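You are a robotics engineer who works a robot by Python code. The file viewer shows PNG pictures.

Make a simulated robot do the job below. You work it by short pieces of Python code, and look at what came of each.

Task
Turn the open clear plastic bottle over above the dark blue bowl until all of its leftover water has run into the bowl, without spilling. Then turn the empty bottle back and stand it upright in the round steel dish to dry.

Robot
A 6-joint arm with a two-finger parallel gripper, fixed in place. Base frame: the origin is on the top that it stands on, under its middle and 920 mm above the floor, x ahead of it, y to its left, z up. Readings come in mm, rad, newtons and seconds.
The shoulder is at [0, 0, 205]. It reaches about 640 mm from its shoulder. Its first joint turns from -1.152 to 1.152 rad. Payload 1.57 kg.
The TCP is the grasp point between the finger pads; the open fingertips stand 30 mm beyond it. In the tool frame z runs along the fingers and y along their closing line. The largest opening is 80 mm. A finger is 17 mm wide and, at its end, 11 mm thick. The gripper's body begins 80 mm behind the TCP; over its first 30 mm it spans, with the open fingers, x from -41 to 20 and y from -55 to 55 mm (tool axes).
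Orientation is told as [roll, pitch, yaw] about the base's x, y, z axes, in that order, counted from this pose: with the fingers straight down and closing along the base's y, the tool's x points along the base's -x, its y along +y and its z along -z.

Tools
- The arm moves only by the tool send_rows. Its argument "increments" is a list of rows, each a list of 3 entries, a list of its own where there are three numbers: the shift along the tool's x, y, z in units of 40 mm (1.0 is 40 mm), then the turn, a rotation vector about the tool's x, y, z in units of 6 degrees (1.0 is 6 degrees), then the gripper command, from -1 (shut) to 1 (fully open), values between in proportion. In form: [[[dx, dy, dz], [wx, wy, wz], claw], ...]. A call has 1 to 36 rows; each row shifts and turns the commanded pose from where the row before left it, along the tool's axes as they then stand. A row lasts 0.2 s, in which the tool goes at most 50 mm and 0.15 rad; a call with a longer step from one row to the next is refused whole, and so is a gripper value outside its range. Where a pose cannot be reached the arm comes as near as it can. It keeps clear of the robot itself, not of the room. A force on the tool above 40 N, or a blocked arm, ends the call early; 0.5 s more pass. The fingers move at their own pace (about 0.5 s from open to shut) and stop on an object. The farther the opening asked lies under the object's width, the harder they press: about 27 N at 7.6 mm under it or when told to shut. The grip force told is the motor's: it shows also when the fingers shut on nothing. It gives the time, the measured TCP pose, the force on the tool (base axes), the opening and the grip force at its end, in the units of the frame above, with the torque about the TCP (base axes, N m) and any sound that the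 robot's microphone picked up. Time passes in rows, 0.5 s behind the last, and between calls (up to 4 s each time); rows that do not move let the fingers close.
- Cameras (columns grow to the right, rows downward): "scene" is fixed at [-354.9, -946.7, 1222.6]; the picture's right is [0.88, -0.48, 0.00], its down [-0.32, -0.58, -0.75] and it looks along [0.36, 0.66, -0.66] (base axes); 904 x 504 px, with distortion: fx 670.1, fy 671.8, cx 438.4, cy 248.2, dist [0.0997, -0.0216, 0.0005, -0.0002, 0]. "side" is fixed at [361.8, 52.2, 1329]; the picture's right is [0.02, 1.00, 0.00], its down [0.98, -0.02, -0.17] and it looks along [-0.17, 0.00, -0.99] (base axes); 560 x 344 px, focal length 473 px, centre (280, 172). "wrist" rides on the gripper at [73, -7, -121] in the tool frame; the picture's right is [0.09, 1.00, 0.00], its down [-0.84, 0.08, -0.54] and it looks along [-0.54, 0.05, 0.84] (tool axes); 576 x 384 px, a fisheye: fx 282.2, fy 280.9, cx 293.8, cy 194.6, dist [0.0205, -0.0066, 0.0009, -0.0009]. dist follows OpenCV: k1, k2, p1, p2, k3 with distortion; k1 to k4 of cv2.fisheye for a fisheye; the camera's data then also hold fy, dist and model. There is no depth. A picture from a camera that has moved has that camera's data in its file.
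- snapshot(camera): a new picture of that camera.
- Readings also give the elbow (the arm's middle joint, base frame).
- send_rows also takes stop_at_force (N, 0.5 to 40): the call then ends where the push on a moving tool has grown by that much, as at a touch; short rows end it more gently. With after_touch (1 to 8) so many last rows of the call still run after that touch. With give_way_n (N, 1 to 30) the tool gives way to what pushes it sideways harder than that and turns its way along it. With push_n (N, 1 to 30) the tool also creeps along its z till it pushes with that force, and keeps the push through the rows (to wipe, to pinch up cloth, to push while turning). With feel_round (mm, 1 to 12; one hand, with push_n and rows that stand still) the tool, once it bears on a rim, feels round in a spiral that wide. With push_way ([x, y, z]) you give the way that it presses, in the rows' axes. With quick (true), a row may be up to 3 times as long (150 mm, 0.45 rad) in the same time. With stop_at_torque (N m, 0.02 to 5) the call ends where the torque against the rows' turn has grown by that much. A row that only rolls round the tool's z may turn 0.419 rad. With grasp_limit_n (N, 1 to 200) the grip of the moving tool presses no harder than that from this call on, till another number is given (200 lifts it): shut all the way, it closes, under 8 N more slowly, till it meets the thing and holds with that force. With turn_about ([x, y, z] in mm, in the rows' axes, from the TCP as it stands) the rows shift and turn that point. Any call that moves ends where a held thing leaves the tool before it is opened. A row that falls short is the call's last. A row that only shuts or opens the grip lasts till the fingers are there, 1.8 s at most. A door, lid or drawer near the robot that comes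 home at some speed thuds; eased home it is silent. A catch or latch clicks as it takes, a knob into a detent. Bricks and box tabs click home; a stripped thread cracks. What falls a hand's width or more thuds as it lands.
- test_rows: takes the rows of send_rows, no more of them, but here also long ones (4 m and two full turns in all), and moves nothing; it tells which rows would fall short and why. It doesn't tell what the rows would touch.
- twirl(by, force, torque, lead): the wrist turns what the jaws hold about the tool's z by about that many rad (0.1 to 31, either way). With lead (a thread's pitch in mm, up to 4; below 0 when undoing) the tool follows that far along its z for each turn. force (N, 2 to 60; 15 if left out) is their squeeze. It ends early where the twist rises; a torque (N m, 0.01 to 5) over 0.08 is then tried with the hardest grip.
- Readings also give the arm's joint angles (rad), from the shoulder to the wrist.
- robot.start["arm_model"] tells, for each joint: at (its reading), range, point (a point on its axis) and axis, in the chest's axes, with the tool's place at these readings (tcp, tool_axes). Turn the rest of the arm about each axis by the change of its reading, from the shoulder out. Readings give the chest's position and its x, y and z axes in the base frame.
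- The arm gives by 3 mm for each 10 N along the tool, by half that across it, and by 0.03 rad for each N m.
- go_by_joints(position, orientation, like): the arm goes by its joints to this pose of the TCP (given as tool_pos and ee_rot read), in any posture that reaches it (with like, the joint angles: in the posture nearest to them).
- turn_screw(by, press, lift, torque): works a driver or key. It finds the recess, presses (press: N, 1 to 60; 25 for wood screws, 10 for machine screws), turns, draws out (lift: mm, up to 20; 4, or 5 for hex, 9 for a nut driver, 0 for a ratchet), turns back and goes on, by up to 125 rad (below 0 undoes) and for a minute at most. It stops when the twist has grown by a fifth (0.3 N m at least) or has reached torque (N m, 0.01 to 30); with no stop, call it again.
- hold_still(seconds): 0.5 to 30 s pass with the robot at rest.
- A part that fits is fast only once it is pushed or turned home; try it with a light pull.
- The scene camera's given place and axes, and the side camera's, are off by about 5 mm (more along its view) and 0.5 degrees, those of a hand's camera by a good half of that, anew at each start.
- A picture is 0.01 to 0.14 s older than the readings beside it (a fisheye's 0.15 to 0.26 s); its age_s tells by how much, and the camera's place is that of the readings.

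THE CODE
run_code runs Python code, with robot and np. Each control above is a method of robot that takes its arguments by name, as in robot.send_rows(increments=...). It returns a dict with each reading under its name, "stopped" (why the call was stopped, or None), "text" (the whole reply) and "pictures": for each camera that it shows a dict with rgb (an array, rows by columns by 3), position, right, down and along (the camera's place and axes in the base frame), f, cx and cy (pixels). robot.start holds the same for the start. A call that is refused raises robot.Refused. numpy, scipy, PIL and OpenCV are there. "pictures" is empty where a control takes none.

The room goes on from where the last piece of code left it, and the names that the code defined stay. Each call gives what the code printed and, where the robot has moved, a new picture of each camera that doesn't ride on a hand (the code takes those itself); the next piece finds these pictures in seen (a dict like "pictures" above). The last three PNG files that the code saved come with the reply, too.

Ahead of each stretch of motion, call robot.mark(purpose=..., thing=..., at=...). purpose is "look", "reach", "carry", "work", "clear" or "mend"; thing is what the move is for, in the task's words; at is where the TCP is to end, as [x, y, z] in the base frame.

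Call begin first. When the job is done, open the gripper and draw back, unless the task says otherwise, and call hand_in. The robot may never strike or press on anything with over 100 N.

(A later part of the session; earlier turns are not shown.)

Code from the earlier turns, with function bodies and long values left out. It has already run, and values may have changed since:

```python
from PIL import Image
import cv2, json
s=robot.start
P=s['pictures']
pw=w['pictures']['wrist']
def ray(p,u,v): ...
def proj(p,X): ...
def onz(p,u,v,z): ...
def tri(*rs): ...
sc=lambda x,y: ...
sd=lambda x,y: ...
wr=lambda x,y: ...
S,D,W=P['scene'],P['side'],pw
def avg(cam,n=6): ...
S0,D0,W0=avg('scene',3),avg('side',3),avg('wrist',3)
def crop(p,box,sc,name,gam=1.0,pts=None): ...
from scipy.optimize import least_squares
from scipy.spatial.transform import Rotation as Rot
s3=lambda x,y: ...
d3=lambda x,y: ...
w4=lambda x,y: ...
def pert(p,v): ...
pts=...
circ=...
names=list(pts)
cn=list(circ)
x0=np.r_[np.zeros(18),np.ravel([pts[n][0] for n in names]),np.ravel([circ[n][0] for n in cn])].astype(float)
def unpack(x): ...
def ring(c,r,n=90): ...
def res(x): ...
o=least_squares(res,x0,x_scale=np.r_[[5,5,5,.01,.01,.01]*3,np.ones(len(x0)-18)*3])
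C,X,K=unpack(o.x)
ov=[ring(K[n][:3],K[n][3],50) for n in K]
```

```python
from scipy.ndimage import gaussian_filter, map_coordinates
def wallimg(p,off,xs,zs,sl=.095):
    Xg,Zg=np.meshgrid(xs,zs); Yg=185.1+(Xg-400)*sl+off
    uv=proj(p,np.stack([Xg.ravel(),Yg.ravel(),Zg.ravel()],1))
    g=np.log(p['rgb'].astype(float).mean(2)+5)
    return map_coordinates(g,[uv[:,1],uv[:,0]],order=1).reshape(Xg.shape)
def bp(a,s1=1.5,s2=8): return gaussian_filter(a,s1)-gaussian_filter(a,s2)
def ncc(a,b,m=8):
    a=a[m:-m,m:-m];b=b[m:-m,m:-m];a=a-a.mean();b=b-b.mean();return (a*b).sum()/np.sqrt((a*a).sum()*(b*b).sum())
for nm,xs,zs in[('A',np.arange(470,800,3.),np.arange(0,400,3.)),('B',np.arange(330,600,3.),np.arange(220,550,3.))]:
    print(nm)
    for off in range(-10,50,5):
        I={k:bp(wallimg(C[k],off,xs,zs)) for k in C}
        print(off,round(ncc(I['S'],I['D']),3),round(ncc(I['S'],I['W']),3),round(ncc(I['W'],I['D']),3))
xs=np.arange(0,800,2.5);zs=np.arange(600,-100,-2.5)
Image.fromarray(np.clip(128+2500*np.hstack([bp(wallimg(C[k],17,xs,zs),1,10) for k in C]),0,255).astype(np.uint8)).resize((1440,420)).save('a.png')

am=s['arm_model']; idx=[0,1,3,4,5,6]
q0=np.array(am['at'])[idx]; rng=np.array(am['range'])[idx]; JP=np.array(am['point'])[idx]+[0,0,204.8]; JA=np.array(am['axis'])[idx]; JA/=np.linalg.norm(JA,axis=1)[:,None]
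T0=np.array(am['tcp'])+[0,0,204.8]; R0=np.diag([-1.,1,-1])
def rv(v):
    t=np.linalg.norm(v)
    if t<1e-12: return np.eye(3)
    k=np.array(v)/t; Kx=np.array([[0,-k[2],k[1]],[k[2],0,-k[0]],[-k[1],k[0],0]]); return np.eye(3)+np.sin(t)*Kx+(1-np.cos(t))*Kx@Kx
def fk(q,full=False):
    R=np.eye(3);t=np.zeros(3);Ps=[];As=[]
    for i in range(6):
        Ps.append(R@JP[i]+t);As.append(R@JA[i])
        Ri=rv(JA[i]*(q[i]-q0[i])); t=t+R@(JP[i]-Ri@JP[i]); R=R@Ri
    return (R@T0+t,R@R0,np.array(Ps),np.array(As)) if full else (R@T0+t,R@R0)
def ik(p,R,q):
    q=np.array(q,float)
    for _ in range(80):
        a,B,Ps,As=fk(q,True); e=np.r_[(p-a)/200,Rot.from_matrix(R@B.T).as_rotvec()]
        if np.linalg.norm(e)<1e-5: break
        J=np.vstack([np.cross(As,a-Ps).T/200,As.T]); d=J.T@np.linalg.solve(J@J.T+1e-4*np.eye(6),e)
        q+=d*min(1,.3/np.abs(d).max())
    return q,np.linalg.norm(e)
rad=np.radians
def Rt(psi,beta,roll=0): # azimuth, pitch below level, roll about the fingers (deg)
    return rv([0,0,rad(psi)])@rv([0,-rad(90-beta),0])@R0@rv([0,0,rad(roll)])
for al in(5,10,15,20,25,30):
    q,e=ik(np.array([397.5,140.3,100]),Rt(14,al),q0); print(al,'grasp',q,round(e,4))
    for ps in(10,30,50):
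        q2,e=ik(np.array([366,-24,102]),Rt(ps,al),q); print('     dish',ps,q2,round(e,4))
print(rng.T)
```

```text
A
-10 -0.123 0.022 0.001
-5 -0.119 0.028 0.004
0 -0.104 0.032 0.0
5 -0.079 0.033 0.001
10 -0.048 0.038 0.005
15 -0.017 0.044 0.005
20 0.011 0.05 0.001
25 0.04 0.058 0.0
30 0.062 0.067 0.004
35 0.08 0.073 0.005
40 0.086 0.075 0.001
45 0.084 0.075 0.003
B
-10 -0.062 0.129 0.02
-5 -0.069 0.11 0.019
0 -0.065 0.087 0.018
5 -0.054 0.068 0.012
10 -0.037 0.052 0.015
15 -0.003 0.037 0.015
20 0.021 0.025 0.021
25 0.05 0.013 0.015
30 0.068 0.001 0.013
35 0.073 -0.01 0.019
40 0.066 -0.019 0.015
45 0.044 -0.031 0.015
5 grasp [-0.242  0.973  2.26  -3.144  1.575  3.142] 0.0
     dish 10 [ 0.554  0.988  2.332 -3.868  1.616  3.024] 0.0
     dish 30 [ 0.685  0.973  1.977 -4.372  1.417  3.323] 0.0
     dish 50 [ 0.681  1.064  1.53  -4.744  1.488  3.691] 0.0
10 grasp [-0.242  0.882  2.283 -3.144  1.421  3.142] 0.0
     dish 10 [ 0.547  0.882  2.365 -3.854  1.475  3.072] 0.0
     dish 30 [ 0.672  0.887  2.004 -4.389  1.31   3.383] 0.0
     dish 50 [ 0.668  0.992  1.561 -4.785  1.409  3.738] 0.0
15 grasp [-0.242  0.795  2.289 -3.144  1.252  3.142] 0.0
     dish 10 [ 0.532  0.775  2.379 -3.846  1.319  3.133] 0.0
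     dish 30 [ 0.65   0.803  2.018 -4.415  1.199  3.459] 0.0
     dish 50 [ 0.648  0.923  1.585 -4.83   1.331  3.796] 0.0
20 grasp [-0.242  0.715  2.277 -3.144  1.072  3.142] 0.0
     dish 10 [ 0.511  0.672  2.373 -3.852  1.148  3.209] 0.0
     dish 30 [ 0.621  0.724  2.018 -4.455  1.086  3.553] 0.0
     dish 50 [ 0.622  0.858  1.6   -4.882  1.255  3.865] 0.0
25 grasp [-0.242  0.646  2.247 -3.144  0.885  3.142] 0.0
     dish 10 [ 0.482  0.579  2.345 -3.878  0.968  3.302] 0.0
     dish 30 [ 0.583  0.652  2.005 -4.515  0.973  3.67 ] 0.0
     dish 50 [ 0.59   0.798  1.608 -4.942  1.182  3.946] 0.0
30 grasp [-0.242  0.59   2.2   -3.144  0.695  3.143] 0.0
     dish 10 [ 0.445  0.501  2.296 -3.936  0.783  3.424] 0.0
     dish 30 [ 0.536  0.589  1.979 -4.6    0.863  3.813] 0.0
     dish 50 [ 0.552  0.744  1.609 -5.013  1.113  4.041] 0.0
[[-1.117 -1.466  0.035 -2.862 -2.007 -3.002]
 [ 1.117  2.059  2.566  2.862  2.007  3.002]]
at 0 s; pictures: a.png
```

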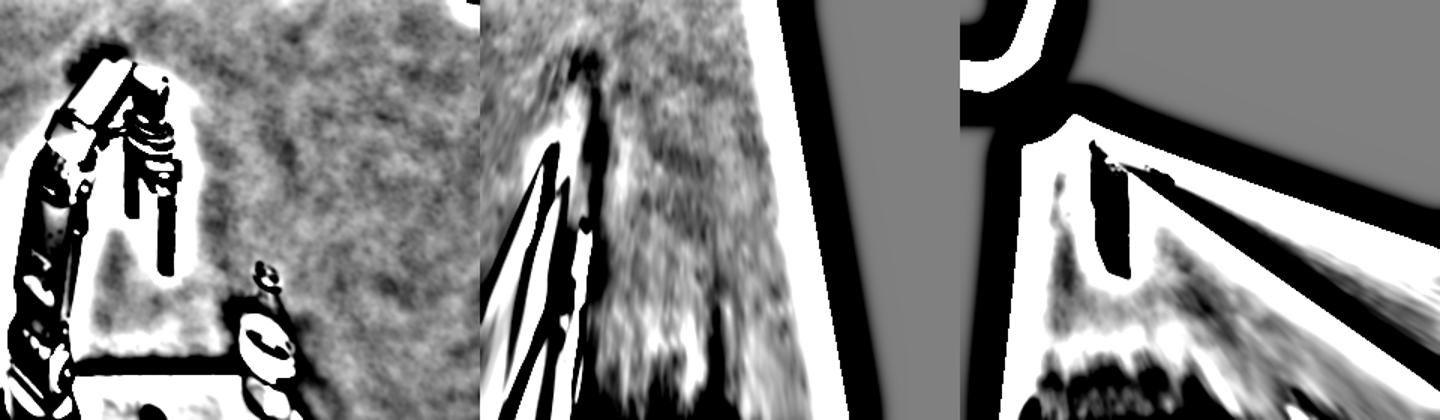

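```python
B0=np.array([397.5,140.3]); BW=np.array([195.1,-27.1]); DS=np.array([366,-24.]); HB=213.
print('mouth',tri(ray(C['S'],*sc(535,146)),ray(C['W'],*w4(664,1083))))
def margin(q): return np.minimum(q-rng[:,0],rng[:,1]-q)
h=100
for al in(10,20):
  ut=np.array([-np.cos(rad(al)),0,-np.sin(rad(al))])
  for roll,mz in((-90,90),(-130,80),(-170,80)):
    for ps in(45,60,75,90):
      for be in(0,10,20):
        R=Rt(ps,be,roll); u=R@ut; p=np.r_[BW,mz]-u*(HB-h)
        q,e=ik(p,R,[.7,.8,1.8,-1.5,-1.5,.7+rad(roll)])
        Ps=fk(q,True)[2]
        if e<1e-3 and margin(q).min()>0: print(al,roll,ps,be,'tilt',round(np.degrees(np.arccos(u[2]))),p.round(),Ps[4].round(),q.round(2),margin(q).min().round(2))
prof=[(0,27),(8,32.4),(60,32.4),(110,32.4),(128,32.4),(145,28),(165,20),(188,13.5),(198,16),(213,13)]
ov=[ring(np.r_[B0,z],r,30) for z,r in prof]
crop(C['S'],(470,190,525,280),12,'a.png',.8,ov);crop(C['S'],(470,190,525,280),12,'b.png',.8);crop(C['W'],(260,170,350,305),8,'c.png',.8,ov)
```

```text
mouth (array([397.2, 139.7, 210.7]), [np.float64(0.1), np.float64(0.1)])
10 -90 45 0 tilt 90 [288. -92.  90.] [ 136. -243.   90.] [ 1.11  1.12  2.01 -1.89 -1.57 -1.56] 0.01
10 -90 45 10 tilt 88 [287. -92.  87.] [ 138. -241.  124.] [ 1.1   0.98  2.09 -1.89 -1.42 -1.5 ] 0.02
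10 -90 45 20 tilt 87 [287. -93.  83.] [ 145. -235.  157.] [ 1.07  0.84  2.14 -1.9  -1.27 -1.42] 0.05
10 -90 60 0 tilt 90 [301. -66.  90.] [ 194. -251.   90.] [ 0.97  1.19  1.75 -2.01 -1.66 -1.39] 0.15
10 -90 60 10 tilt 88 [301. -66.  87.] [ 196. -248.  124.] [ 0.96  1.06  1.83 -2.04 -1.51 -1.34] 0.16
10 -90 60 20 tilt 87 [301. -67.  83.] [ 200. -241.  157.] [ 0.94  0.93  1.89 -2.07 -1.36 -1.27] 0.18
10 -90 75 0 tilt 90 [308. -37.  90.] [ 252. -244.   90.] [ 0.83  1.28  1.48 -2.1  -1.77 -1.24] 0.24
10 -90 75 10 tilt 88 [308. -37.  87.] [ 253. -241.  124.] [ 0.82  1.15  1.57 -2.15 -1.63 -1.21] 0.29
10 -90 75 20 tilt 87 [307. -38.  83.] [ 255. -232.  157.] [ 0.81  1.02  1.64 -2.2  -1.49 -1.17] 0.31
10 -90 90 0 tilt 90 [306.  -7.  90.] [ 306. -221.   90.] [ 0.69  1.38  1.2  -2.18 -1.91 -1.12] 0.09
10 -90 90 10 tilt 88 [306.  -8.  87.] [ 306. -219.  124.] [ 0.69  1.25  1.3  -2.25 -1.77 -1.12] 0.23
10 -90 90 20 tilt 87 [306.  -9.  83.] [ 306. -210.  156.] [ 0.67  1.12  1.4  -2.32 -1.64 -1.1 ] 0.37
10 -130 45 10 tilt 126 [278. -65. 147.] [ 129. -214.  184.] [ 1.08  0.68  2.32 -1.89 -1.44 -2.13] 0.04
10 -130 45 20 tilt 122 [286. -57. 141.] [ 143. -199.  214.] [ 0.99  0.55  2.35 -1.86 -1.28 -2.02] 0.12
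10 -130 60 0 tilt 129 [279. -53. 152.] [ 172. -238.  152.] [ 1.01  0.9   2.02 -2.05 -1.67 -2.07] 0.11
10 -130 60 10 tilt 126 [285. -42. 147.] [ 179. -225.  184.] [ 0.96  0.77  2.08 -2.04 -1.52 -2.  ] 0.16
10 -130 60 20 tilt 122 [290. -33. 141.] [ 190. -207.  214.] [ 0.89  0.64  2.13 -2.04 -1.37 -1.92] 0.22
10 -130 75 0 tilt 129 [283. -30. 152.] [ 227. -237.  152.] [ 0.87  0.99  1.77 -2.15 -1.79 -1.95] 0.22
10 -130 75 10 tilt 126 [286. -19. 147.] [ 231. -222.  184.] [ 0.84  0.86  1.85 -2.16 -1.64 -1.91] 0.28
10 -130 75 20 tilt 122 [289.  -8. 141.] [ 236. -202.  214.] [ 0.78  0.73  1.92 -2.18 -1.49 -1.85] 0.34
10 -130 90 0 tilt 129 [280.  -7. 152.] [ 280. -221.  152.] [ 0.74  1.08  1.53 -2.24 -1.92 -1.86] 0.09
10 -130 90 10 tilt 126 [280.   5. 147.] [ 280. -206.  184.] [ 0.71  0.95  1.63 -2.28 -1.77 -1.84] 0.24
10 -130 90 20 tilt 122 [280.  16. 141.] [ 280. -185.  214.] [ 0.66  0.82  1.72 -2.31 -1.62 -1.81] 0.39
10 -170 60 10 tilt 158 [231.  -4. 185.] [ 126. -186.  222.] [ 1.07  0.47  2.44 -2.14 -1.52 -2.77] 0.04
10 -170 60 20 tilt 148 [240.  12. 176.] [ 139. -162.  250.] [ 0.96  0.32  2.48 -2.09 -1.38 -2.66] 0.08
10 -170 75 0 tilt 166 [219. -13. 190.] [ 163. -220.  190.] [ 1.03  0.72  2.14 -2.32 -1.77 -2.76] 0.08
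10 -170 75 10 tilt 158 [224.   5. 185.] [ 169. -199.  222.] [ 0.97  0.57  2.22 -2.29 -1.63 -2.7 ] 0.15
10 -170 75 20 tilt 148 [228.  22. 176.] [ 176. -172.  250.] [ 0.88  0.42  2.29 -2.26 -1.49 -2.62] 0.24
10 -170 90 0 tilt 166 [214.  -7. 190.] [ 214. -221.  190.] [ 0.9   0.81  1.9  -2.42 -1.9  -2.69] 0.1
10 -170 90 10 tilt 158 [214.  11. 185.] [ 214. -199.  222.] [ 0.85  0.66  2.   -2.42 -1.76 -2.65] 0.25
10 -170 90 20 tilt 148 [214.  29. 176.] [ 214. -172.  250.] [ 0.79  0.52  2.1  -2.42 -1.61 -2.6 ] 0.33
20 -90 45 0 tilt 90 [298. -75.  90.] [ 146. -226.   90.] [ 1.03  1.11  2.07 -1.82 -1.56 -1.61] 0.08
20 -90 45 10 tilt 87 [297. -75.  83.] [ 148. -224.  121.] [ 1.02  0.98  2.14 -1.81 -1.4  -1.55] 0.09
20 -90 45 20 tilt 83 [296. -77.  77.] [ 154. -219.  150.] [ 0.99  0.85  2.19 -1.81 -1.24 -1.47] 0.12
20 -90 60 0 tilt 90 [306. -47.  90.] [ 199. -232.   90.] [ 0.91  1.17  1.83 -1.95 -1.62 -1.44] 0.21
20 -90 60 10 tilt 87 [306. -47.  83.] [ 201. -230.  120.] [ 0.9   1.04  1.9  -1.98 -1.47 -1.39] 0.21
20 -90 60 20 tilt 83 [305. -49.  77.] [ 205. -223.  150.] [ 0.88  0.93  1.96 -2.   -1.32 -1.33] 0.23
20 -90 75 0 tilt 90 [308. -17.  90.] [ 252. -224.   90.] [ 0.78  1.24  1.59 -2.07 -1.72 -1.3 ] 0.28
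20 -90 75 10 tilt 87 [308. -18.  83.] [ 253. -221.  120.] [ 0.78  1.12  1.67 -2.12 -1.58 -1.27] 0.34
20 -90 75 20 tilt 83 [307. -20.  77.] [ 255. -214.  150.] [ 0.76  1.01  1.73 -2.16 -1.43 -1.22] 0.35
20 -90 90 0 tilt 90 [301.  12.  90.] [ 301. -202.   90.] [ 0.65  1.32  1.36 -2.17 -1.84 -1.2 ] 0.16
20 -90 90 10 tilt 87 [301.  11.  83.] [ 301. -200.  120.] [ 0.65  1.2   1.44 -2.23 -1.7  -1.18] 0.3
20 -90 90 20 tilt 83 [301.   9.  77.] [ 301. -192.  150.] [ 0.64  1.09  1.52 -2.29 -1.56 -1.15] 0.45
20 -130 45 0 tilt 127 [280. -57. 148.] [ 129. -209.  148.] [ 1.06  0.82  2.32 -1.85 -1.57 -2.27] 0.05
20 -130 45 10 tilt 122 [288. -49. 141.] [ 139. -198.  178.] [ 1.    0.69  2.36 -1.8  -1.42 -2.18] 0.12
20 -130 45 20 tilt 117 [295. -42. 131.] [ 153. -185.  204.] [ 0.91  0.57  2.39 -1.76 -1.25 -2.08] 0.18
20 -130 60 0 tilt 127 [285. -34. 148.] [ 178. -220.  148.] [ 0.95  0.89  2.09 -1.99 -1.64 -2.12] 0.17
20 -130 60 10 tilt 122 [291. -25. 141.] [ 185. -207.  178.] [ 0.9   0.77  2.15 -1.97 -1.48 -2.05] 0.22
20 -130 60 20 tilt 117 [295. -16. 131.] [ 195. -190.  204.] [ 0.83  0.65  2.19 -1.97 -1.33 -1.97] 0.29
20 -130 75 0 tilt 127 [284. -11. 148.] [ 228. -218.  148.] [ 0.83  0.97  1.86 -2.11 -1.74 -2.  ] 0.27
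20 -130 75 10 tilt 122 [287.   0. 141.] [ 232. -203.  178.] [ 0.79  0.84  1.93 -2.12 -1.58 -1.96] 0.33
20 -130 75 20 tilt 117 [289.   9. 131.] [ 237. -185.  204.] [ 0.73  0.73  1.99 -2.13 -1.43 -1.9 ] 0.38
20 -130 90 0 tilt 127 [276.  12. 148.] [ 276. -202.  148.] [ 0.7   1.04  1.65 -2.22 -1.86 -1.92] 0.15
20 -130 90 10 tilt 122 [276.  23. 141.] [ 276. -188.  178.] [ 0.67  0.92  1.74 -2.25 -1.7  -1.89] 0.3
20 -130 90 20 tilt 117 [276.  33. 131.] [ 276. -169.  204.] [ 0.63  0.81  1.82 -2.28 -1.55 -1.86] 0.46
20 -170 60 0 tilt 158 [230.  -3. 185.] [ 123. -188.  185.] [ 1.09  0.63  2.44 -2.13 -1.61 -2.91] 0.03
20 -170 60 10 tilt 148 [239.  12. 176.] [ 134. -170.  213.] [ 0.99  0.48  2.5  -2.06 -1.47 -2.82] 0.07
20 -170 60 20 tilt 139 [247.  26. 165.] [ 147. -148.  238.] [ 0.87  0.35  2.53 -1.99 -1.32 -2.72] 0.03
20 -170 75 0 tilt 158 [223.   5. 185.] [ 167. -201.  185.] [ 0.98  0.71  2.21 -2.27 -1.71 -2.8 ] 0.14
20 -170 75 10 tilt 148 [227.  22. 176.] [ 173. -181.  213.] [ 0.91  0.57  2.29 -2.24 -1.57 -2.74] 0.21
20 -170 75 20 tilt 139 [232.  38. 165.] [ 179. -156.  238.] [ 0.82  0.44  2.35 -2.2  -1.42 -2.67] 0.22
20 -170 90 0 tilt 158 [214.  12. 185.] [ 213. -202.  185.] [ 0.86  0.79  1.99 -2.4  -1.84 -2.73] 0.17
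20 -170 90 10 tilt 148 [214.  29. 176.] [ 213. -182.  213.] [ 0.81  0.65  2.09 -2.39 -1.69 -2.69] 0.31
20 -170 90 20 tilt 139 [214.  45. 165.] [ 213. -156.  238.] [ 0.74  0.52  2.18 -2.38 -1.54 -2.64] 0.36
at 0 s; pictures: a.png, b.png, c.png
```

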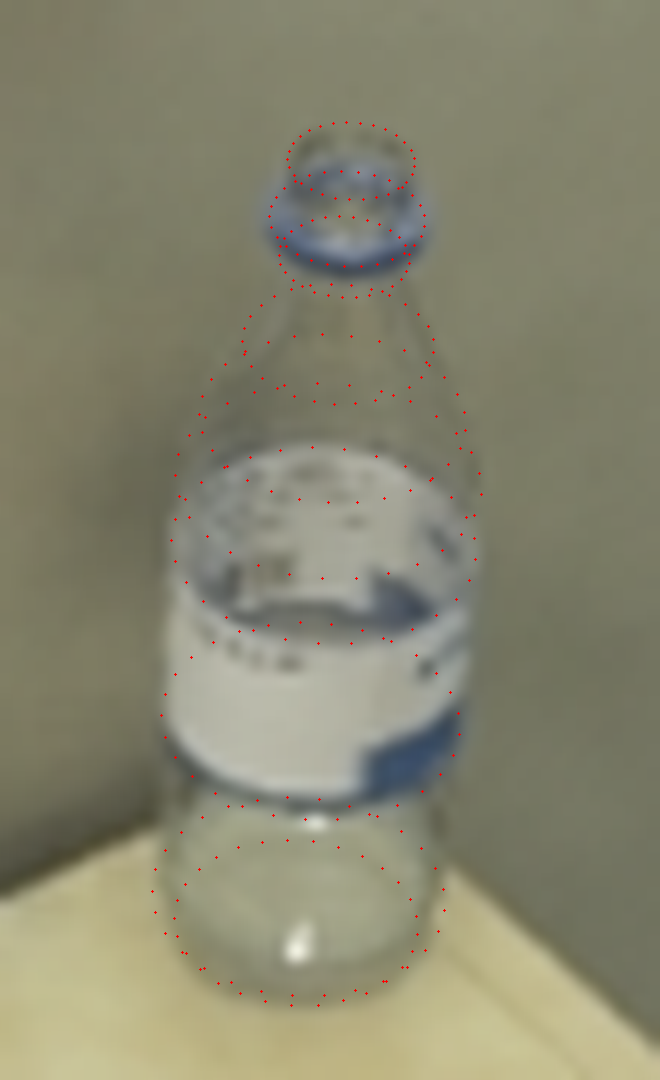

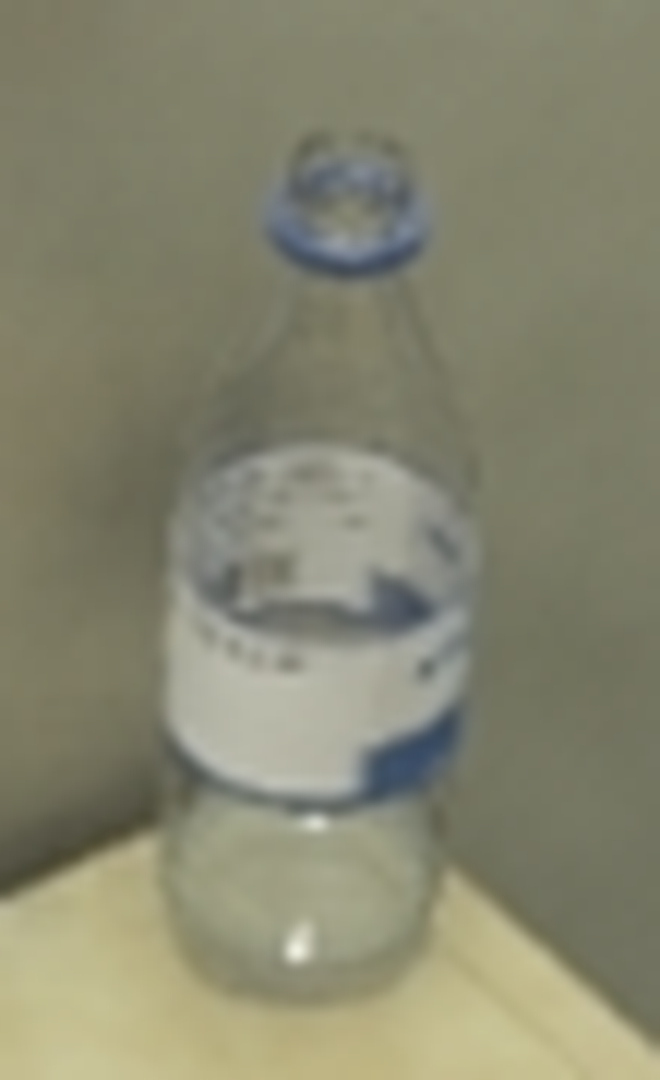

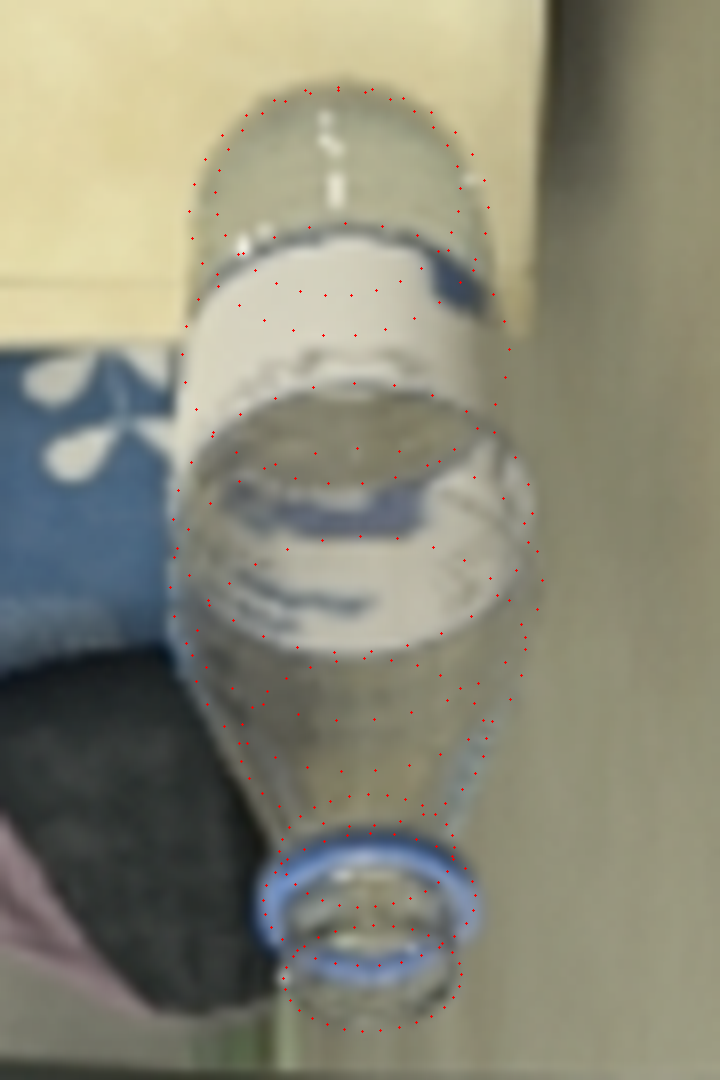

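```python
HB=212.; AL=14.; H=98.; PS=14.
dirv=np.array([np.cos(rad(PS)),np.sin(rad(PS))])
def wall_d(P): P=np.atleast_2d(P); return ((188.6+(P[:,0]-432.4)*.108)-P[:,1])*.994  # to the shelf's back edge
def detJ(q):
    a,B,Ps,As=fk(q,True); return np.linalg.det(np.vstack([np.cross(As,a-Ps).T/200,As.T]))
for d,z,be in[(70,150,42),(65,130,35),(62,120,32),(60,115,30),(55,115,28),(30,105,20),(0,98,14)]:
    q,e=ik(np.r_[B0-d*dirv,z],Rt(PS,be),[-.24,.6,2.2,0,-.8,0]); print(d,z,be,q,round(e,4),round(detJ(q),3),fk(q,True)[2][4])
def Rcur(r): return Rot.from_euler('xyz',r['ee_rot']).as_matrix()@R0
def torows(p,R,poses,claw):
    rows=[]; cl=np.broadcast_to(claw,(len(poses),))
    for (p2,R2),c in zip(poses,cl):
        rows.append([(R.T@(p2-p)/40).tolist(),(Rot.from_matrix(R.T@R2).as_rotvec()/rad(6)).tolist(),float(c)]); p,R=p2,R2
    return rows
def ease(n): t=np.arange(1,n+1)/n; return t*t*(3-2*t)
def stat(rows): print(len(rows),'rows; max mm',round(max(np.linalg.norm(r[0]) for r in rows)*40,1),'max rad',round(max(np.linalg.norm(r[1]) for r in rows)*rad(6),3))
ppre=np.r_[B0-62*dirv,120]; Rpre=Rt(PS,32)
qpre,e=ik(ppre,Rpre,[-.24,.6,2.2,0,-.8,0])
poses=[]
for t in ease(16):
    q=q0+(qpre-q0)*t; a,R,Ps,As=fk(q,True); poses.append((a,R))
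    print(a.round(),q.round(2),round(detJ(q),2),'edge gap: finger',wall_d(a+R@[0,52,30]).round(),'forearm',wall_d(Ps[4]+As[4]*65).round())
rows=torows(np.array(s['tool_pos']),Rcur(s),poses,1); stat(rows)
print(robot.test_rows(increments=rows)['text'])
print(Rot.from_matrix(Rpre@R0.T).as_euler('xyz'))
```

```text
70 150 42 [-0.358  0.134  2.131  2.035 -0.094 -1.961] 0.0 -0.123 [175.314  84.821 293.222]
65 130 35 [-0.627  0.26   2.316  0.74  -0.47  -0.457] 0.0 -0.365 [164.375  82.218 252.812]
62 120 32 [-0.654  0.347  2.381  0.594 -0.648 -0.268] 0.0 -0.466 [161.274  81.461 233.465]
60 115 30 [-0.665  0.404  2.409  0.541 -0.756 -0.193] 0.0 -0.519 [159.476  81.019 222.06 ]
55 115 28 [-0.665  0.443  2.411  0.513 -0.824 -0.159] 0.0 -0.563 [160.81   81.354 215.526]
30 105 20 [-0.646  0.664  2.352  0.423 -1.107 -0.055] 0.0 -0.784 [173.273  84.469 178.249]
0 98 14 [-0.606  0.828  2.205  0.374 -1.226 -0.041] 0.0 -1.018 [196.021  90.142 149.829]
[206. 111. 297.] [-0.66  0.13  1.11  0.01  1.89  0.65] 0.93 edge gap: finger [1.] forearm [0.]
[213. 122. 288.] [-0.66  0.14  1.15  0.03  1.81  0.62] 1.01 edge gap: finger [-10.] forearm [-2.]
[224. 138. 274.] [-0.66  0.15  1.22  0.05  1.68  0.58] 1.12 edge gap: finger [-27.] forearm [-6.]
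[237. 158. 256.] [-0.66  0.16  1.3   0.09  1.52  0.52] 1.22 edge gap: finger [-47.] forearm [-10.]
[251. 180. 236.] [-0.66  0.18  1.4   0.14  1.32  0.45] 1.28 edge gap: finger [-68.] forearm [-14.]
[265. 200. 215.] [-0.66  0.2   1.5   0.19  1.11  0.37] 1.26 edge gap: finger [-88.] forearm [-17.]
[279. 216. 194.] [-0.66  0.22  1.62  0.24  0.87  0.28] 1.12 edge gap: finger [-103.] forearm [-18.]
[292. 224. 175.] [-0.66  0.24  1.74  0.3   0.63  0.2 ] 0.88 edge gap: finger [-110.] forearm [-18.]
[306. 224. 157.] [-0.66  0.26  1.86  0.35  0.4   0.11] 0.57 edge gap: finger [-109.] forearm [-16.]
[318. 215. 142.] [-0.66  0.28  1.98  0.41  0.16  0.03] 0.25 edge gap: finger [-98.] forearm [-12.]
[327. 199. 131.] [-0.66  0.3   2.08  0.46 -0.05 -0.05] -0.02 edge gap: finger [-81.] forearm [-6.]
[333. 180. 124.] [-0.66  0.31  2.18  0.5  -0.25 -0.12] -0.23 edge gap: finger [-60.] forearm [-1.]
[336. 159. 120.] [-0.65  0.33  2.26  0.54 -0.41 -0.18] -0.36 edge gap: finger [-39.] forearm [5.]
[338. 142. 119.] [-0.65  0.34  2.33  0.57 -0.54 -0.23] -0.43 edge gap: finger [-20.] forearm [10.]
[337. 130. 120.] [-0.65  0.34  2.37  0.59 -0.62 -0.26] -0.46 edge gap: finger [-7.] forearm [13.]
[337. 125. 120.] [-0.65  0.35  2.38  0.59 -0.65 -0.27] -0.47 edge gap: finger [-2.] forearm [14.]
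16 rows; max mm 32.5 max rad 0.116
every row is in reach
[ 0.    -1.012  0.244]
at 0 s; pictures: scene, side
```

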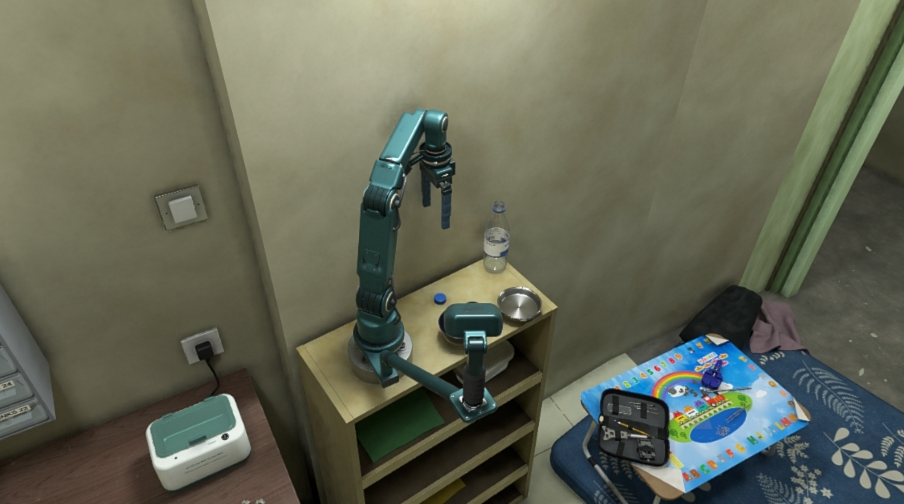

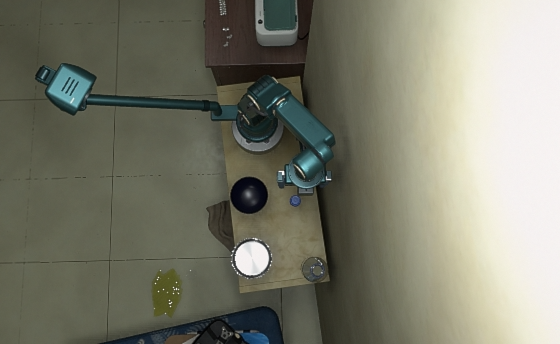

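```python
hand=np.array([[x,y,z] for x in(-8.5,8.5) for y,z in((51,30),(-51,30),(55,-5),(-55,-5))]+[[x,y,z] for x in(-41,20) for y in(-55,55) for z in(-80,-115)]+[[x,y,z] for x in(55,98) for y in(-32,18) for z in(-105,-150)],float)
for d,z,be in[(70,120,32),(72,125,34)]:
  for ps in(22,25,27,29,31):
    dv=np.array([np.cos(rad(ps)),np.sin(rad(ps))])
    qp,e=ik(np.r_[B0-d*dv,z],Rt(ps,be),[-.4,.35,2.35,0,-.65,0])
    g=[];f=[];b=[];tr=[]
    for t in np.linspace(0,1,41):
        a,R,Ps,As=fk(q0+(qp-q0)*t,True); Hp=a+hand@R.T
        g.append(wall_d(Hp).min()); f.append(wall_d(Ps[4]+As[4]*65)[0]); b.append(np.linalg.norm(a[:2]+(np.array([[0,40,30],[0,-40,30]])@R.T)[:,:2]-B0,axis=1).min()-32.4); tr.append(a)
    print(d,z,be,ps,qp.round(2),'hand',np.round(g[::5]),'fore',round(min(f)),'bottle',round(min(b)),tr[20].round())
for ps in(17,20,23,25): print(ps,ik(np.r_[B0,H],Rt(ps,AL),[-.4,.8,2.2,0,-1.2,0]))
```

```text
70 120 32 22 [-0.51  0.32  2.53  0.16 -0.72 -0.06] hand [ -0. -21. -39. -51. -54. -49. -37. -17.   6.] fore -7 bottle -2 [316. 173. 166.]
70 120 32 25 [-0.43  0.32  2.55 -0.   -0.74  0.  ] hand [ -0. -15. -26. -31. -32. -27. -18.  -6.   9.] fore -4 bottle 1 [328. 152. 166.]
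70 120 32 27 [-0.38  0.32  2.56 -0.11 -0.75  0.03] hand [ -0. -11. -17. -18. -16. -12.  -5.   2.  11.] fore -2 bottle 8 [336. 139. 167.]
70 120 32 29 [-0.33  0.32  2.56 -0.22 -0.76  0.06] hand [-0. -7. -9. -6. -1.  3.  7. 10. 13.] fore -1 bottle 9 [344. 125. 169.]
70 120 32 31 [-0.27  0.33  2.56 -0.33 -0.78  0.09] hand [-0. -3. -0.  7. 13. 18. 19. 18. 15.] fore 0 bottle -3 [352. 111. 171.]
72 125 34 22 [-0.51  0.26  2.5   0.18 -0.6  -0.08] hand [ -0. -20. -37. -49. -53. -48. -36. -17.   7.] fore -5 bottle 3 [309. 171. 174.]
72 125 34 25 [-0.43  0.26  2.53 -0.   -0.62  0.  ] hand [ -0. -14. -23. -28. -29. -24. -16.  -4.  10.] fore -2 bottle 7 [322. 149. 174.]
72 125 34 27 [-0.38  0.26  2.54 -0.12 -0.64  0.05] hand [ -0. -10. -14. -14. -12.  -8.  -2.   5.  12.] fore -1 bottle 15 [330. 134. 175.]
72 125 34 29 [-0.33  0.27  2.55 -0.24 -0.66  0.09] hand [-0. -5. -6. -1.  4.  8. 11. 13. 14.] fore 0 bottle 10 [339. 120. 176.]
72 125 34 31 [-0.27  0.28  2.55 -0.36 -0.68  0.13] hand [-0. -1.  3. 11. 18. 24. 24. 21. 16.] fore 1 bottle -2 [348. 106. 179.]
17 (array([-0.563,  0.826,  2.235,  0.273, -1.249, -0.022]), np.float64(4.332046397718713e-08))
20 (array([-0.517,  0.824,  2.259,  0.171, -1.269, -0.01 ]), np.float64(1.6261819554932125e-08))
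23 (array([-0.468,  0.822,  2.278,  0.068, -1.285, -0.003]), np.float64(8.561647622145537e-09))
25 (array([-0.435,  0.822,  2.287, -0.002, -1.293,  0.   ]), np.float64(6.4451843309086955e-09))
at 0 s; pictures: none, as the robot has not moved
```

```python
pz,pr=np.array(prof).T
fing=np.array([[x,sg*y,z] for x in(-8.5,8.5) for sg in(1,-1) for y in(40,51) for z in np.arange(-80,31,10)],float)
def bottle_gap(P,B=B0): return (np.linalg.norm(P[:,:2]-B,axis=1)-np.interp(P[:,2],pz,pr)).min()
for d,z,be in[(80,115,37),(80,125,38),(85,115,39),(78,110,36),(90,115,40)]:
  for ps in(29,30,31,32):
    dv=np.array([np.cos(rad(ps)),np.sin(rad(ps))])
    qp,e=ik(np.r_[B0-d*dv,z],Rt(ps,be),[-.3,.35,2.35,-.3,-.65,0])
    g=[];b=[];zz=[]
    for t in np.linspace(0,1,41):
        a,R,Ps,As=fk(q0+(qp-q0)*t,True); Hp=a+hand@R.T
        g.append(wall_d(Hp).min()); b.append(bottle_gap(a+fing@R.T)); zz.append(Hp[:,2].min())
    print(d,z,be,ps,qp.round(2),round(detJ(qp),2),'hand',np.round(g[::5]),'bottle',round(min(b)),'low',round(min(zz)))
```

```text
80 115 37 29 [-0.33  0.27  2.56 -0.25 -0.62  0.1 ] -0.42 hand [-0. -5. -4.  1.  7. 12. 15. 17. 17.] bottle 9 low 90
80 115 37 30 [-0.3   0.27  2.56 -0.31 -0.63  0.12] -0.43 hand [-0. -2.  1.  7. 14. 20. 22. 21. 18.] bottle 2 low 90
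80 115 37 31 [-0.27  0.28  2.56 -0.37 -0.63  0.14] -0.44 hand [-0. -0.  5. 14. 22. 28. 29. 26. 19.] bottle -3 low 90
80 115 37 32 [-0.24  0.28  2.56 -0.43 -0.64  0.16] -0.46 hand [-0.  1.  9. 20. 29. 35. 35. 30. 21.] bottle -7 low 90
80 125 38 29 [-0.33  0.21  2.54 -0.29 -0.52  0.14] -0.38 hand [-0. -3. -0.  5. 12. 17. 19. 19. 17.] bottle 8 low 100
80 125 38 30 [-0.3   0.21  2.54 -0.36 -0.54  0.17] -0.39 hand [-0. -0.  4. 12. 20. 25. 27. 24. 18.] bottle 3 low 100
80 125 38 31 [-0.27  0.22  2.54 -0.42 -0.55  0.19] -0.4 hand [-0.  2.  9. 19. 28. 33. 34. 29. 19.] bottle -2 low 100
80 125 38 32 [-0.24  0.22  2.54 -0.49 -0.56  0.22] -0.42 hand [-0.  3. 12. 25. 35. 41. 41. 33. 21.] bottle -4 low 100
85 115 39 29 [-0.32  0.24  2.56 -0.27 -0.55  0.12] -0.38 hand [-0. -3. -1.  5. 11. 17. 20. 20. 19.] bottle 11 low 89
85 115 39 30 [-0.29  0.24  2.56 -0.34 -0.56  0.14] -0.39 hand [-0. -1.  3. 11. 19. 25. 27. 25. 20.] bottle 5 low 90
85 115 39 31 [-0.27  0.25  2.56 -0.4  -0.57  0.17] -0.41 hand [-0.  1.  8. 18. 27. 33. 34. 30. 22.] bottle 0 low 89
85 115 39 32 [-0.24  0.25  2.56 -0.46 -0.58  0.19] -0.42 hand [-0.  3. 12. 24. 34. 40. 41. 34. 23.] bottle -2 low 89
78 110 36 29 [-0.33  0.31  2.56 -0.23 -0.68  0.08] -0.45 hand [-0. -6. -6. -2.  3.  8. 12. 15. 16.] bottle 8 low 84
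78 110 36 30 [-0.3   0.31  2.56 -0.29 -0.69  0.09] -0.46 hand [-0. -4. -2.  4. 11. 16. 19. 19. 17.] bottle 2 low 85
78 110 36 31 [-0.27  0.32  2.56 -0.34 -0.69  0.11] -0.47 hand [-0. -2.  2. 10. 18. 24. 25. 23. 18.] bottle -4 low 85
78 110 36 32 [-0.24  0.32  2.56 -0.4  -0.7   0.12] -0.49 hand [-0.  0.  7. 16. 25. 31. 31. 27. 20.] bottle -9 low 84
90 115 40 29 [-0.32  0.22  2.57 -0.29 -0.52  0.13] -0.36 hand [-0. -2.  1.  7. 14. 20. 23. 23. 21.] bottle 13 low 89
90 115 40 30 [-0.29  0.22  2.57 -0.36 -0.54  0.16] -0.37 hand [-0.  0.  6. 14. 22. 29. 31. 28. 22.] bottle 7 low 89
90 115 40 31 [-0.26  0.22  2.57 -0.42 -0.55  0.18] -0.38 hand [-0.  2. 10. 21. 30. 37. 38. 33. 24.] bottle 3 low 89
90 115 40 32 [-0.23  0.23  2.57 -0.49 -0.56  0.21] -0.39 hand [-0.  4. 13. 26. 37. 44. 45. 38. 25.] bottle 1 low 89
at 0 s; pictures: none, as the robot has not moved
```

```python
for d,z,be in[(70,150,32),(68,165,29),(66,180,26),(72,160,31)]:
  for ps in(28,29,30,31):
    dv=np.array([np.cos(rad(ps)),np.sin(rad(ps))])
    qp,e=ik(np.r_[B0-d*dv,z],Rt(ps,be),[-.3,.2,2.45,-.3,-.55,0.1])
    g=[];b=[];zz=[]
    for t in np.linspace(0,1,41):
        a,R,Ps,As=fk(q0+(qp-q0)*t,True); Hp=a+hand@R.T
        g.append(wall_d(Hp).min()); b.append(bottle_gap(a+fing@R.T)); zz.append(Hp[:,2].min())
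    print(d,z,be,ps,qp.round(2),round(detJ(qp),2),'hand',np.round(g[::5]),'bottle',round(min(b)),'low',round(min(zz)))
```

```text
70 150 32 28 [-0.35  0.17  2.53 -0.21 -0.58  0.11] -0.4 hand [-0. -6. -7. -4.  0.  4.  7. 10. 12.] bottle 14 low 123
70 150 32 29 [-0.32  0.17  2.54 -0.28 -0.59  0.14] -0.41 hand [-0. -3. -2.  3.  9. 13. 15. 15. 13.] bottle 7 low 123
70 150 32 30 [-0.29  0.18  2.54 -0.35 -0.6   0.17] -0.42 hand [-0. -1.  3. 10. 17. 22. 22. 19. 14.] bottle 1 low 123
70 150 32 31 [-0.26  0.18  2.54 -0.41 -0.62  0.19] -0.43 hand [-0.  1.  8. 17. 25. 30. 29. 23. 15.] bottle -4 low 123
68 165 29 28 [-0.35  0.13  2.54 -0.22 -0.6   0.11] -0.4 hand [-0. -5. -6. -3.  0.  4.  7.  9. 11.] bottle 17 low 130
68 165 29 29 [-0.32  0.13  2.55 -0.29 -0.62  0.14] -0.41 hand [-0. -3. -2.  3.  9. 13. 14. 14. 12.] bottle 10 low 130
68 165 29 30 [-0.29  0.14  2.55 -0.35 -0.63  0.17] -0.42 hand [-0. -1.  3. 10. 17. 21. 21. 18. 13.] bottle 4 low 130
68 165 29 31 [-0.26  0.14  2.55 -0.42 -0.64  0.2 ] -0.44 hand [-0.  2.  8. 17. 25. 30. 28. 22. 14.] bottle -2 low 130
66 180 26 28 [-0.35  0.1   2.55 -0.22 -0.63  0.12] -0.4 hand [-0. -5. -6. -3. -0.  3.  6.  8. 10.] bottle 20 low 138
66 180 26 29 [-0.31  0.1   2.55 -0.29 -0.64  0.15] -0.41 hand [-0. -3. -1.  4.  9. 12. 13. 13. 11.] bottle 13 low 138
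66 180 26 30 [-0.28  0.11  2.56 -0.36 -0.66  0.18] -0.43 hand [-0. -1.  3. 11. 17. 21. 21. 17. 12.] bottle 5 low 138
66 180 26 31 [-0.25  0.11  2.56 -0.42 -0.67  0.21] -0.44 hand [-0.  2.  8. 17. 25. 30. 28. 22. 13.] bottle -1 low 138
72 160 31 28 [-0.35  0.12  2.54 -0.23 -0.56  0.12] -0.37 hand [-0. -5. -5. -1.  3.  7. 10. 12. 13.] bottle 17 low 130
72 160 31 29 [-0.32  0.13  2.55 -0.3  -0.58  0.16] -0.39 hand [-0. -2.  0.  6. 12. 16. 17. 16. 14.] bottle 10 low 130
72 160 31 30 [-0.29  0.13  2.55 -0.37 -0.59  0.19] -0.4 hand [-0.  0.  5. 13. 20. 25. 25. 21. 15.] bottle 4 low 130
72 160 31 31 [-0.26  0.14  2.55 -0.44 -0.61  0.22] -0.41 hand [-0.  2. 10. 20. 28. 33. 32. 25. 16.] bottle -1 low 130
at 0 s; pictures: none, as the robot has not moved
```

```python
def polar(d,z,ps,be,B=None):
    B=B0 if B is None else B
    return np.r_[B-d*np.array([np.cos(rad(ps)),np.sin(rad(ps))]),z],Rt(ps,be)
ppre,Rpre=polar(71,158,28.6,32)
qpre,e=ik(ppre,Rpre,[-.3,.2,2.45,-.3,-.55,0.1]); print(qpre,ppre)
robot.mark(purpose='reach',thing='clear plastic bottle',at=[397.5,140.3,98.])
r=robot.go_by_joints(position=ppre.tolist(),orientation=Rot.from_matrix(Rpre@R0.T).as_euler('xyz').tolist(),like=np.insert(qpre,2,0).tolist())
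print(r['text'])
W1=robot.snapshot(camera='wrist')['pictures']['wrist']; r1=r
Rw0=Rcur(s)
def wcorr(p,r,v=None):
    v=o.x[12:18] if v is None else v
    M=Rcur(r)@Rw0.T; return pert(p,np.r_[M@v[:3],M@v[3:]])
crop(wcorr(W1,r),(0,0,576,384),2,'a.png',.8,ov)
```

```text
[-0.332  0.13   2.531 -0.277 -0.542  0.15 ] [335.163 106.313 158.   ]
clock: 3.9
tool_pos: [334.7, 108.4, 158.0]
ee_rot: [-0.004, -1.014, 0.5]
force: [0.2, -0.5, -0.2]
moment: [0.01, 0.01, -0.02]
opening: 79.7
grasp_force: 0.1
joint angles: [-0.34, 0.131, 0.0, 2.529, -0.257, -0.539, 0.136]
elbow: [50.8, 20.1, 427.0]
chest position: [0.2, -0.5, 204.8]
chest axes: [[1.0, 0.0, 0.0], [0.0, 1.0, 0.0], [0.0, 0.0, 1.0]]
at 4 s; pictures: scene, side, a.png
```

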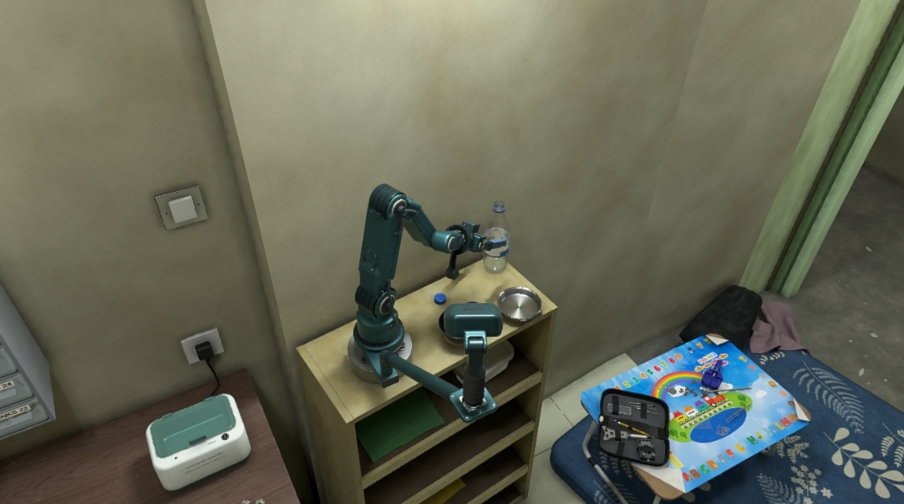

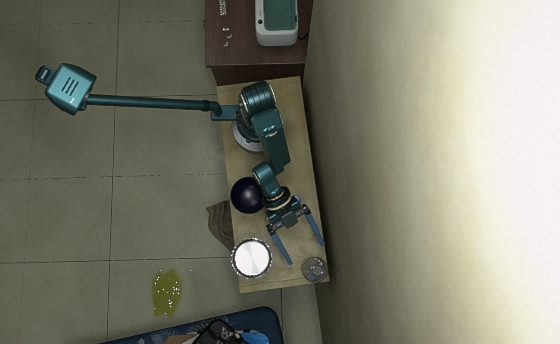

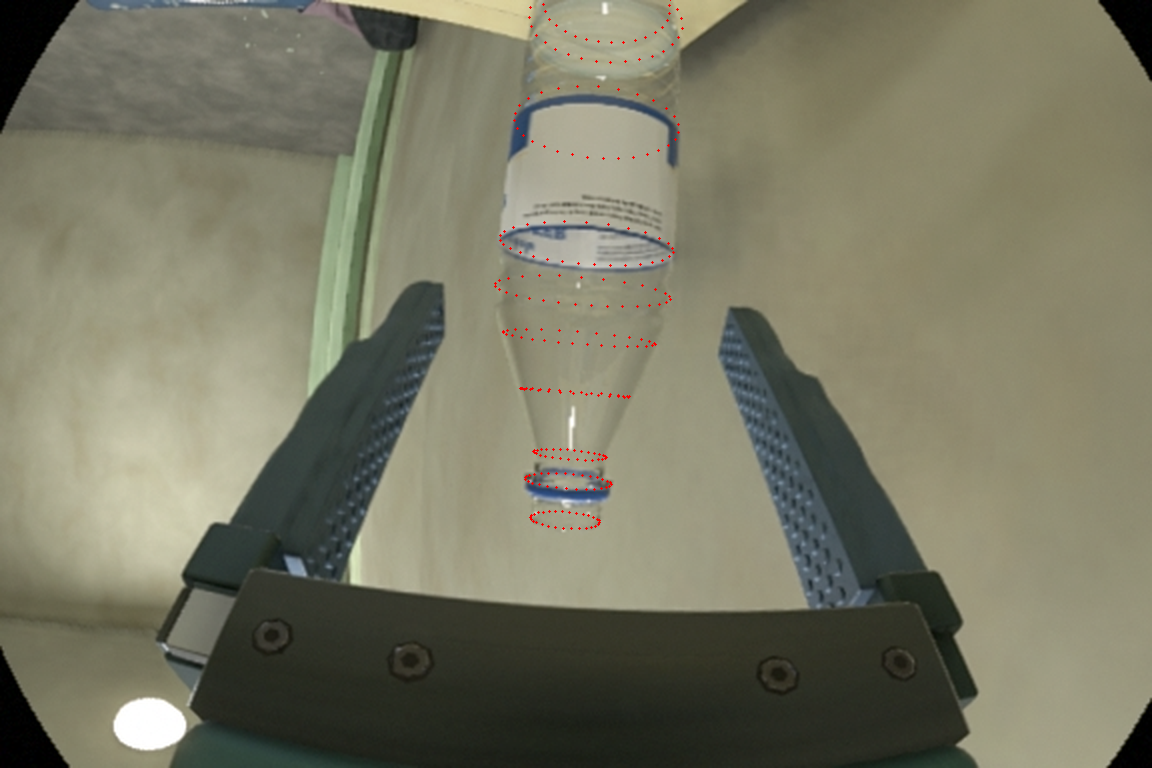

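```python
W1=avg('wrist',4); S1=seen['scene']; D1=seen['side']
crop(W1,(220,0,380,280),5,'a.png',.8)
Cw1=wcorr(W1,r1)
p1=np.array(r1['tool_pos']);R1=Rcur(r1)
crop(pert(S1,o.x[:6]),(400,180,540,310),8,'b.png',.8,[p1+hand@R1.T])
xs=np.arange(300,620,2.);zs=np.arange(330,0,-2.)
Image.fromarray(np.clip(128+3000*np.hstack([bp(wallimg(p,17,xs,zs),1.5,12) for p in (C['S'],Cw1,C['W'])]),0,255).astype(np.uint8)).resize((1440,495)).save('c.png')
print(proj(Cw1,p1+np.array([[8.5,-40,30],[8.5,40,30],[-8.5,-40,30],[-8.5,40,30]])@R1.T)*2+1)
print(proj(W1,p1+np.array([[8.5,-40,30],[8.5,40,30],[-8.5,-40,30],[-8.5,40,30]])@R1.T)*2+1)
print(fk(np.array(r1['joint angles'])[idx])[0], R1.T@(W1['position']-p1), Rw0.T@(W0['position']-s['tool_pos']))
```

```text
[[452.992 280.741]
 [730.173 303.641]
 [454.217 333.382]
 [718.746 354.112]]
[[459.084 285.652]
 [726.915 308.475]
 [459.944 336.407]
 [715.853 357.153]]
[335.018 106.589 157.358] [  73.071   -7.476 -122.464] [  75.016   -6.175 -122.525]
at 4 s; pictures: a.png, b.png, c.png
```

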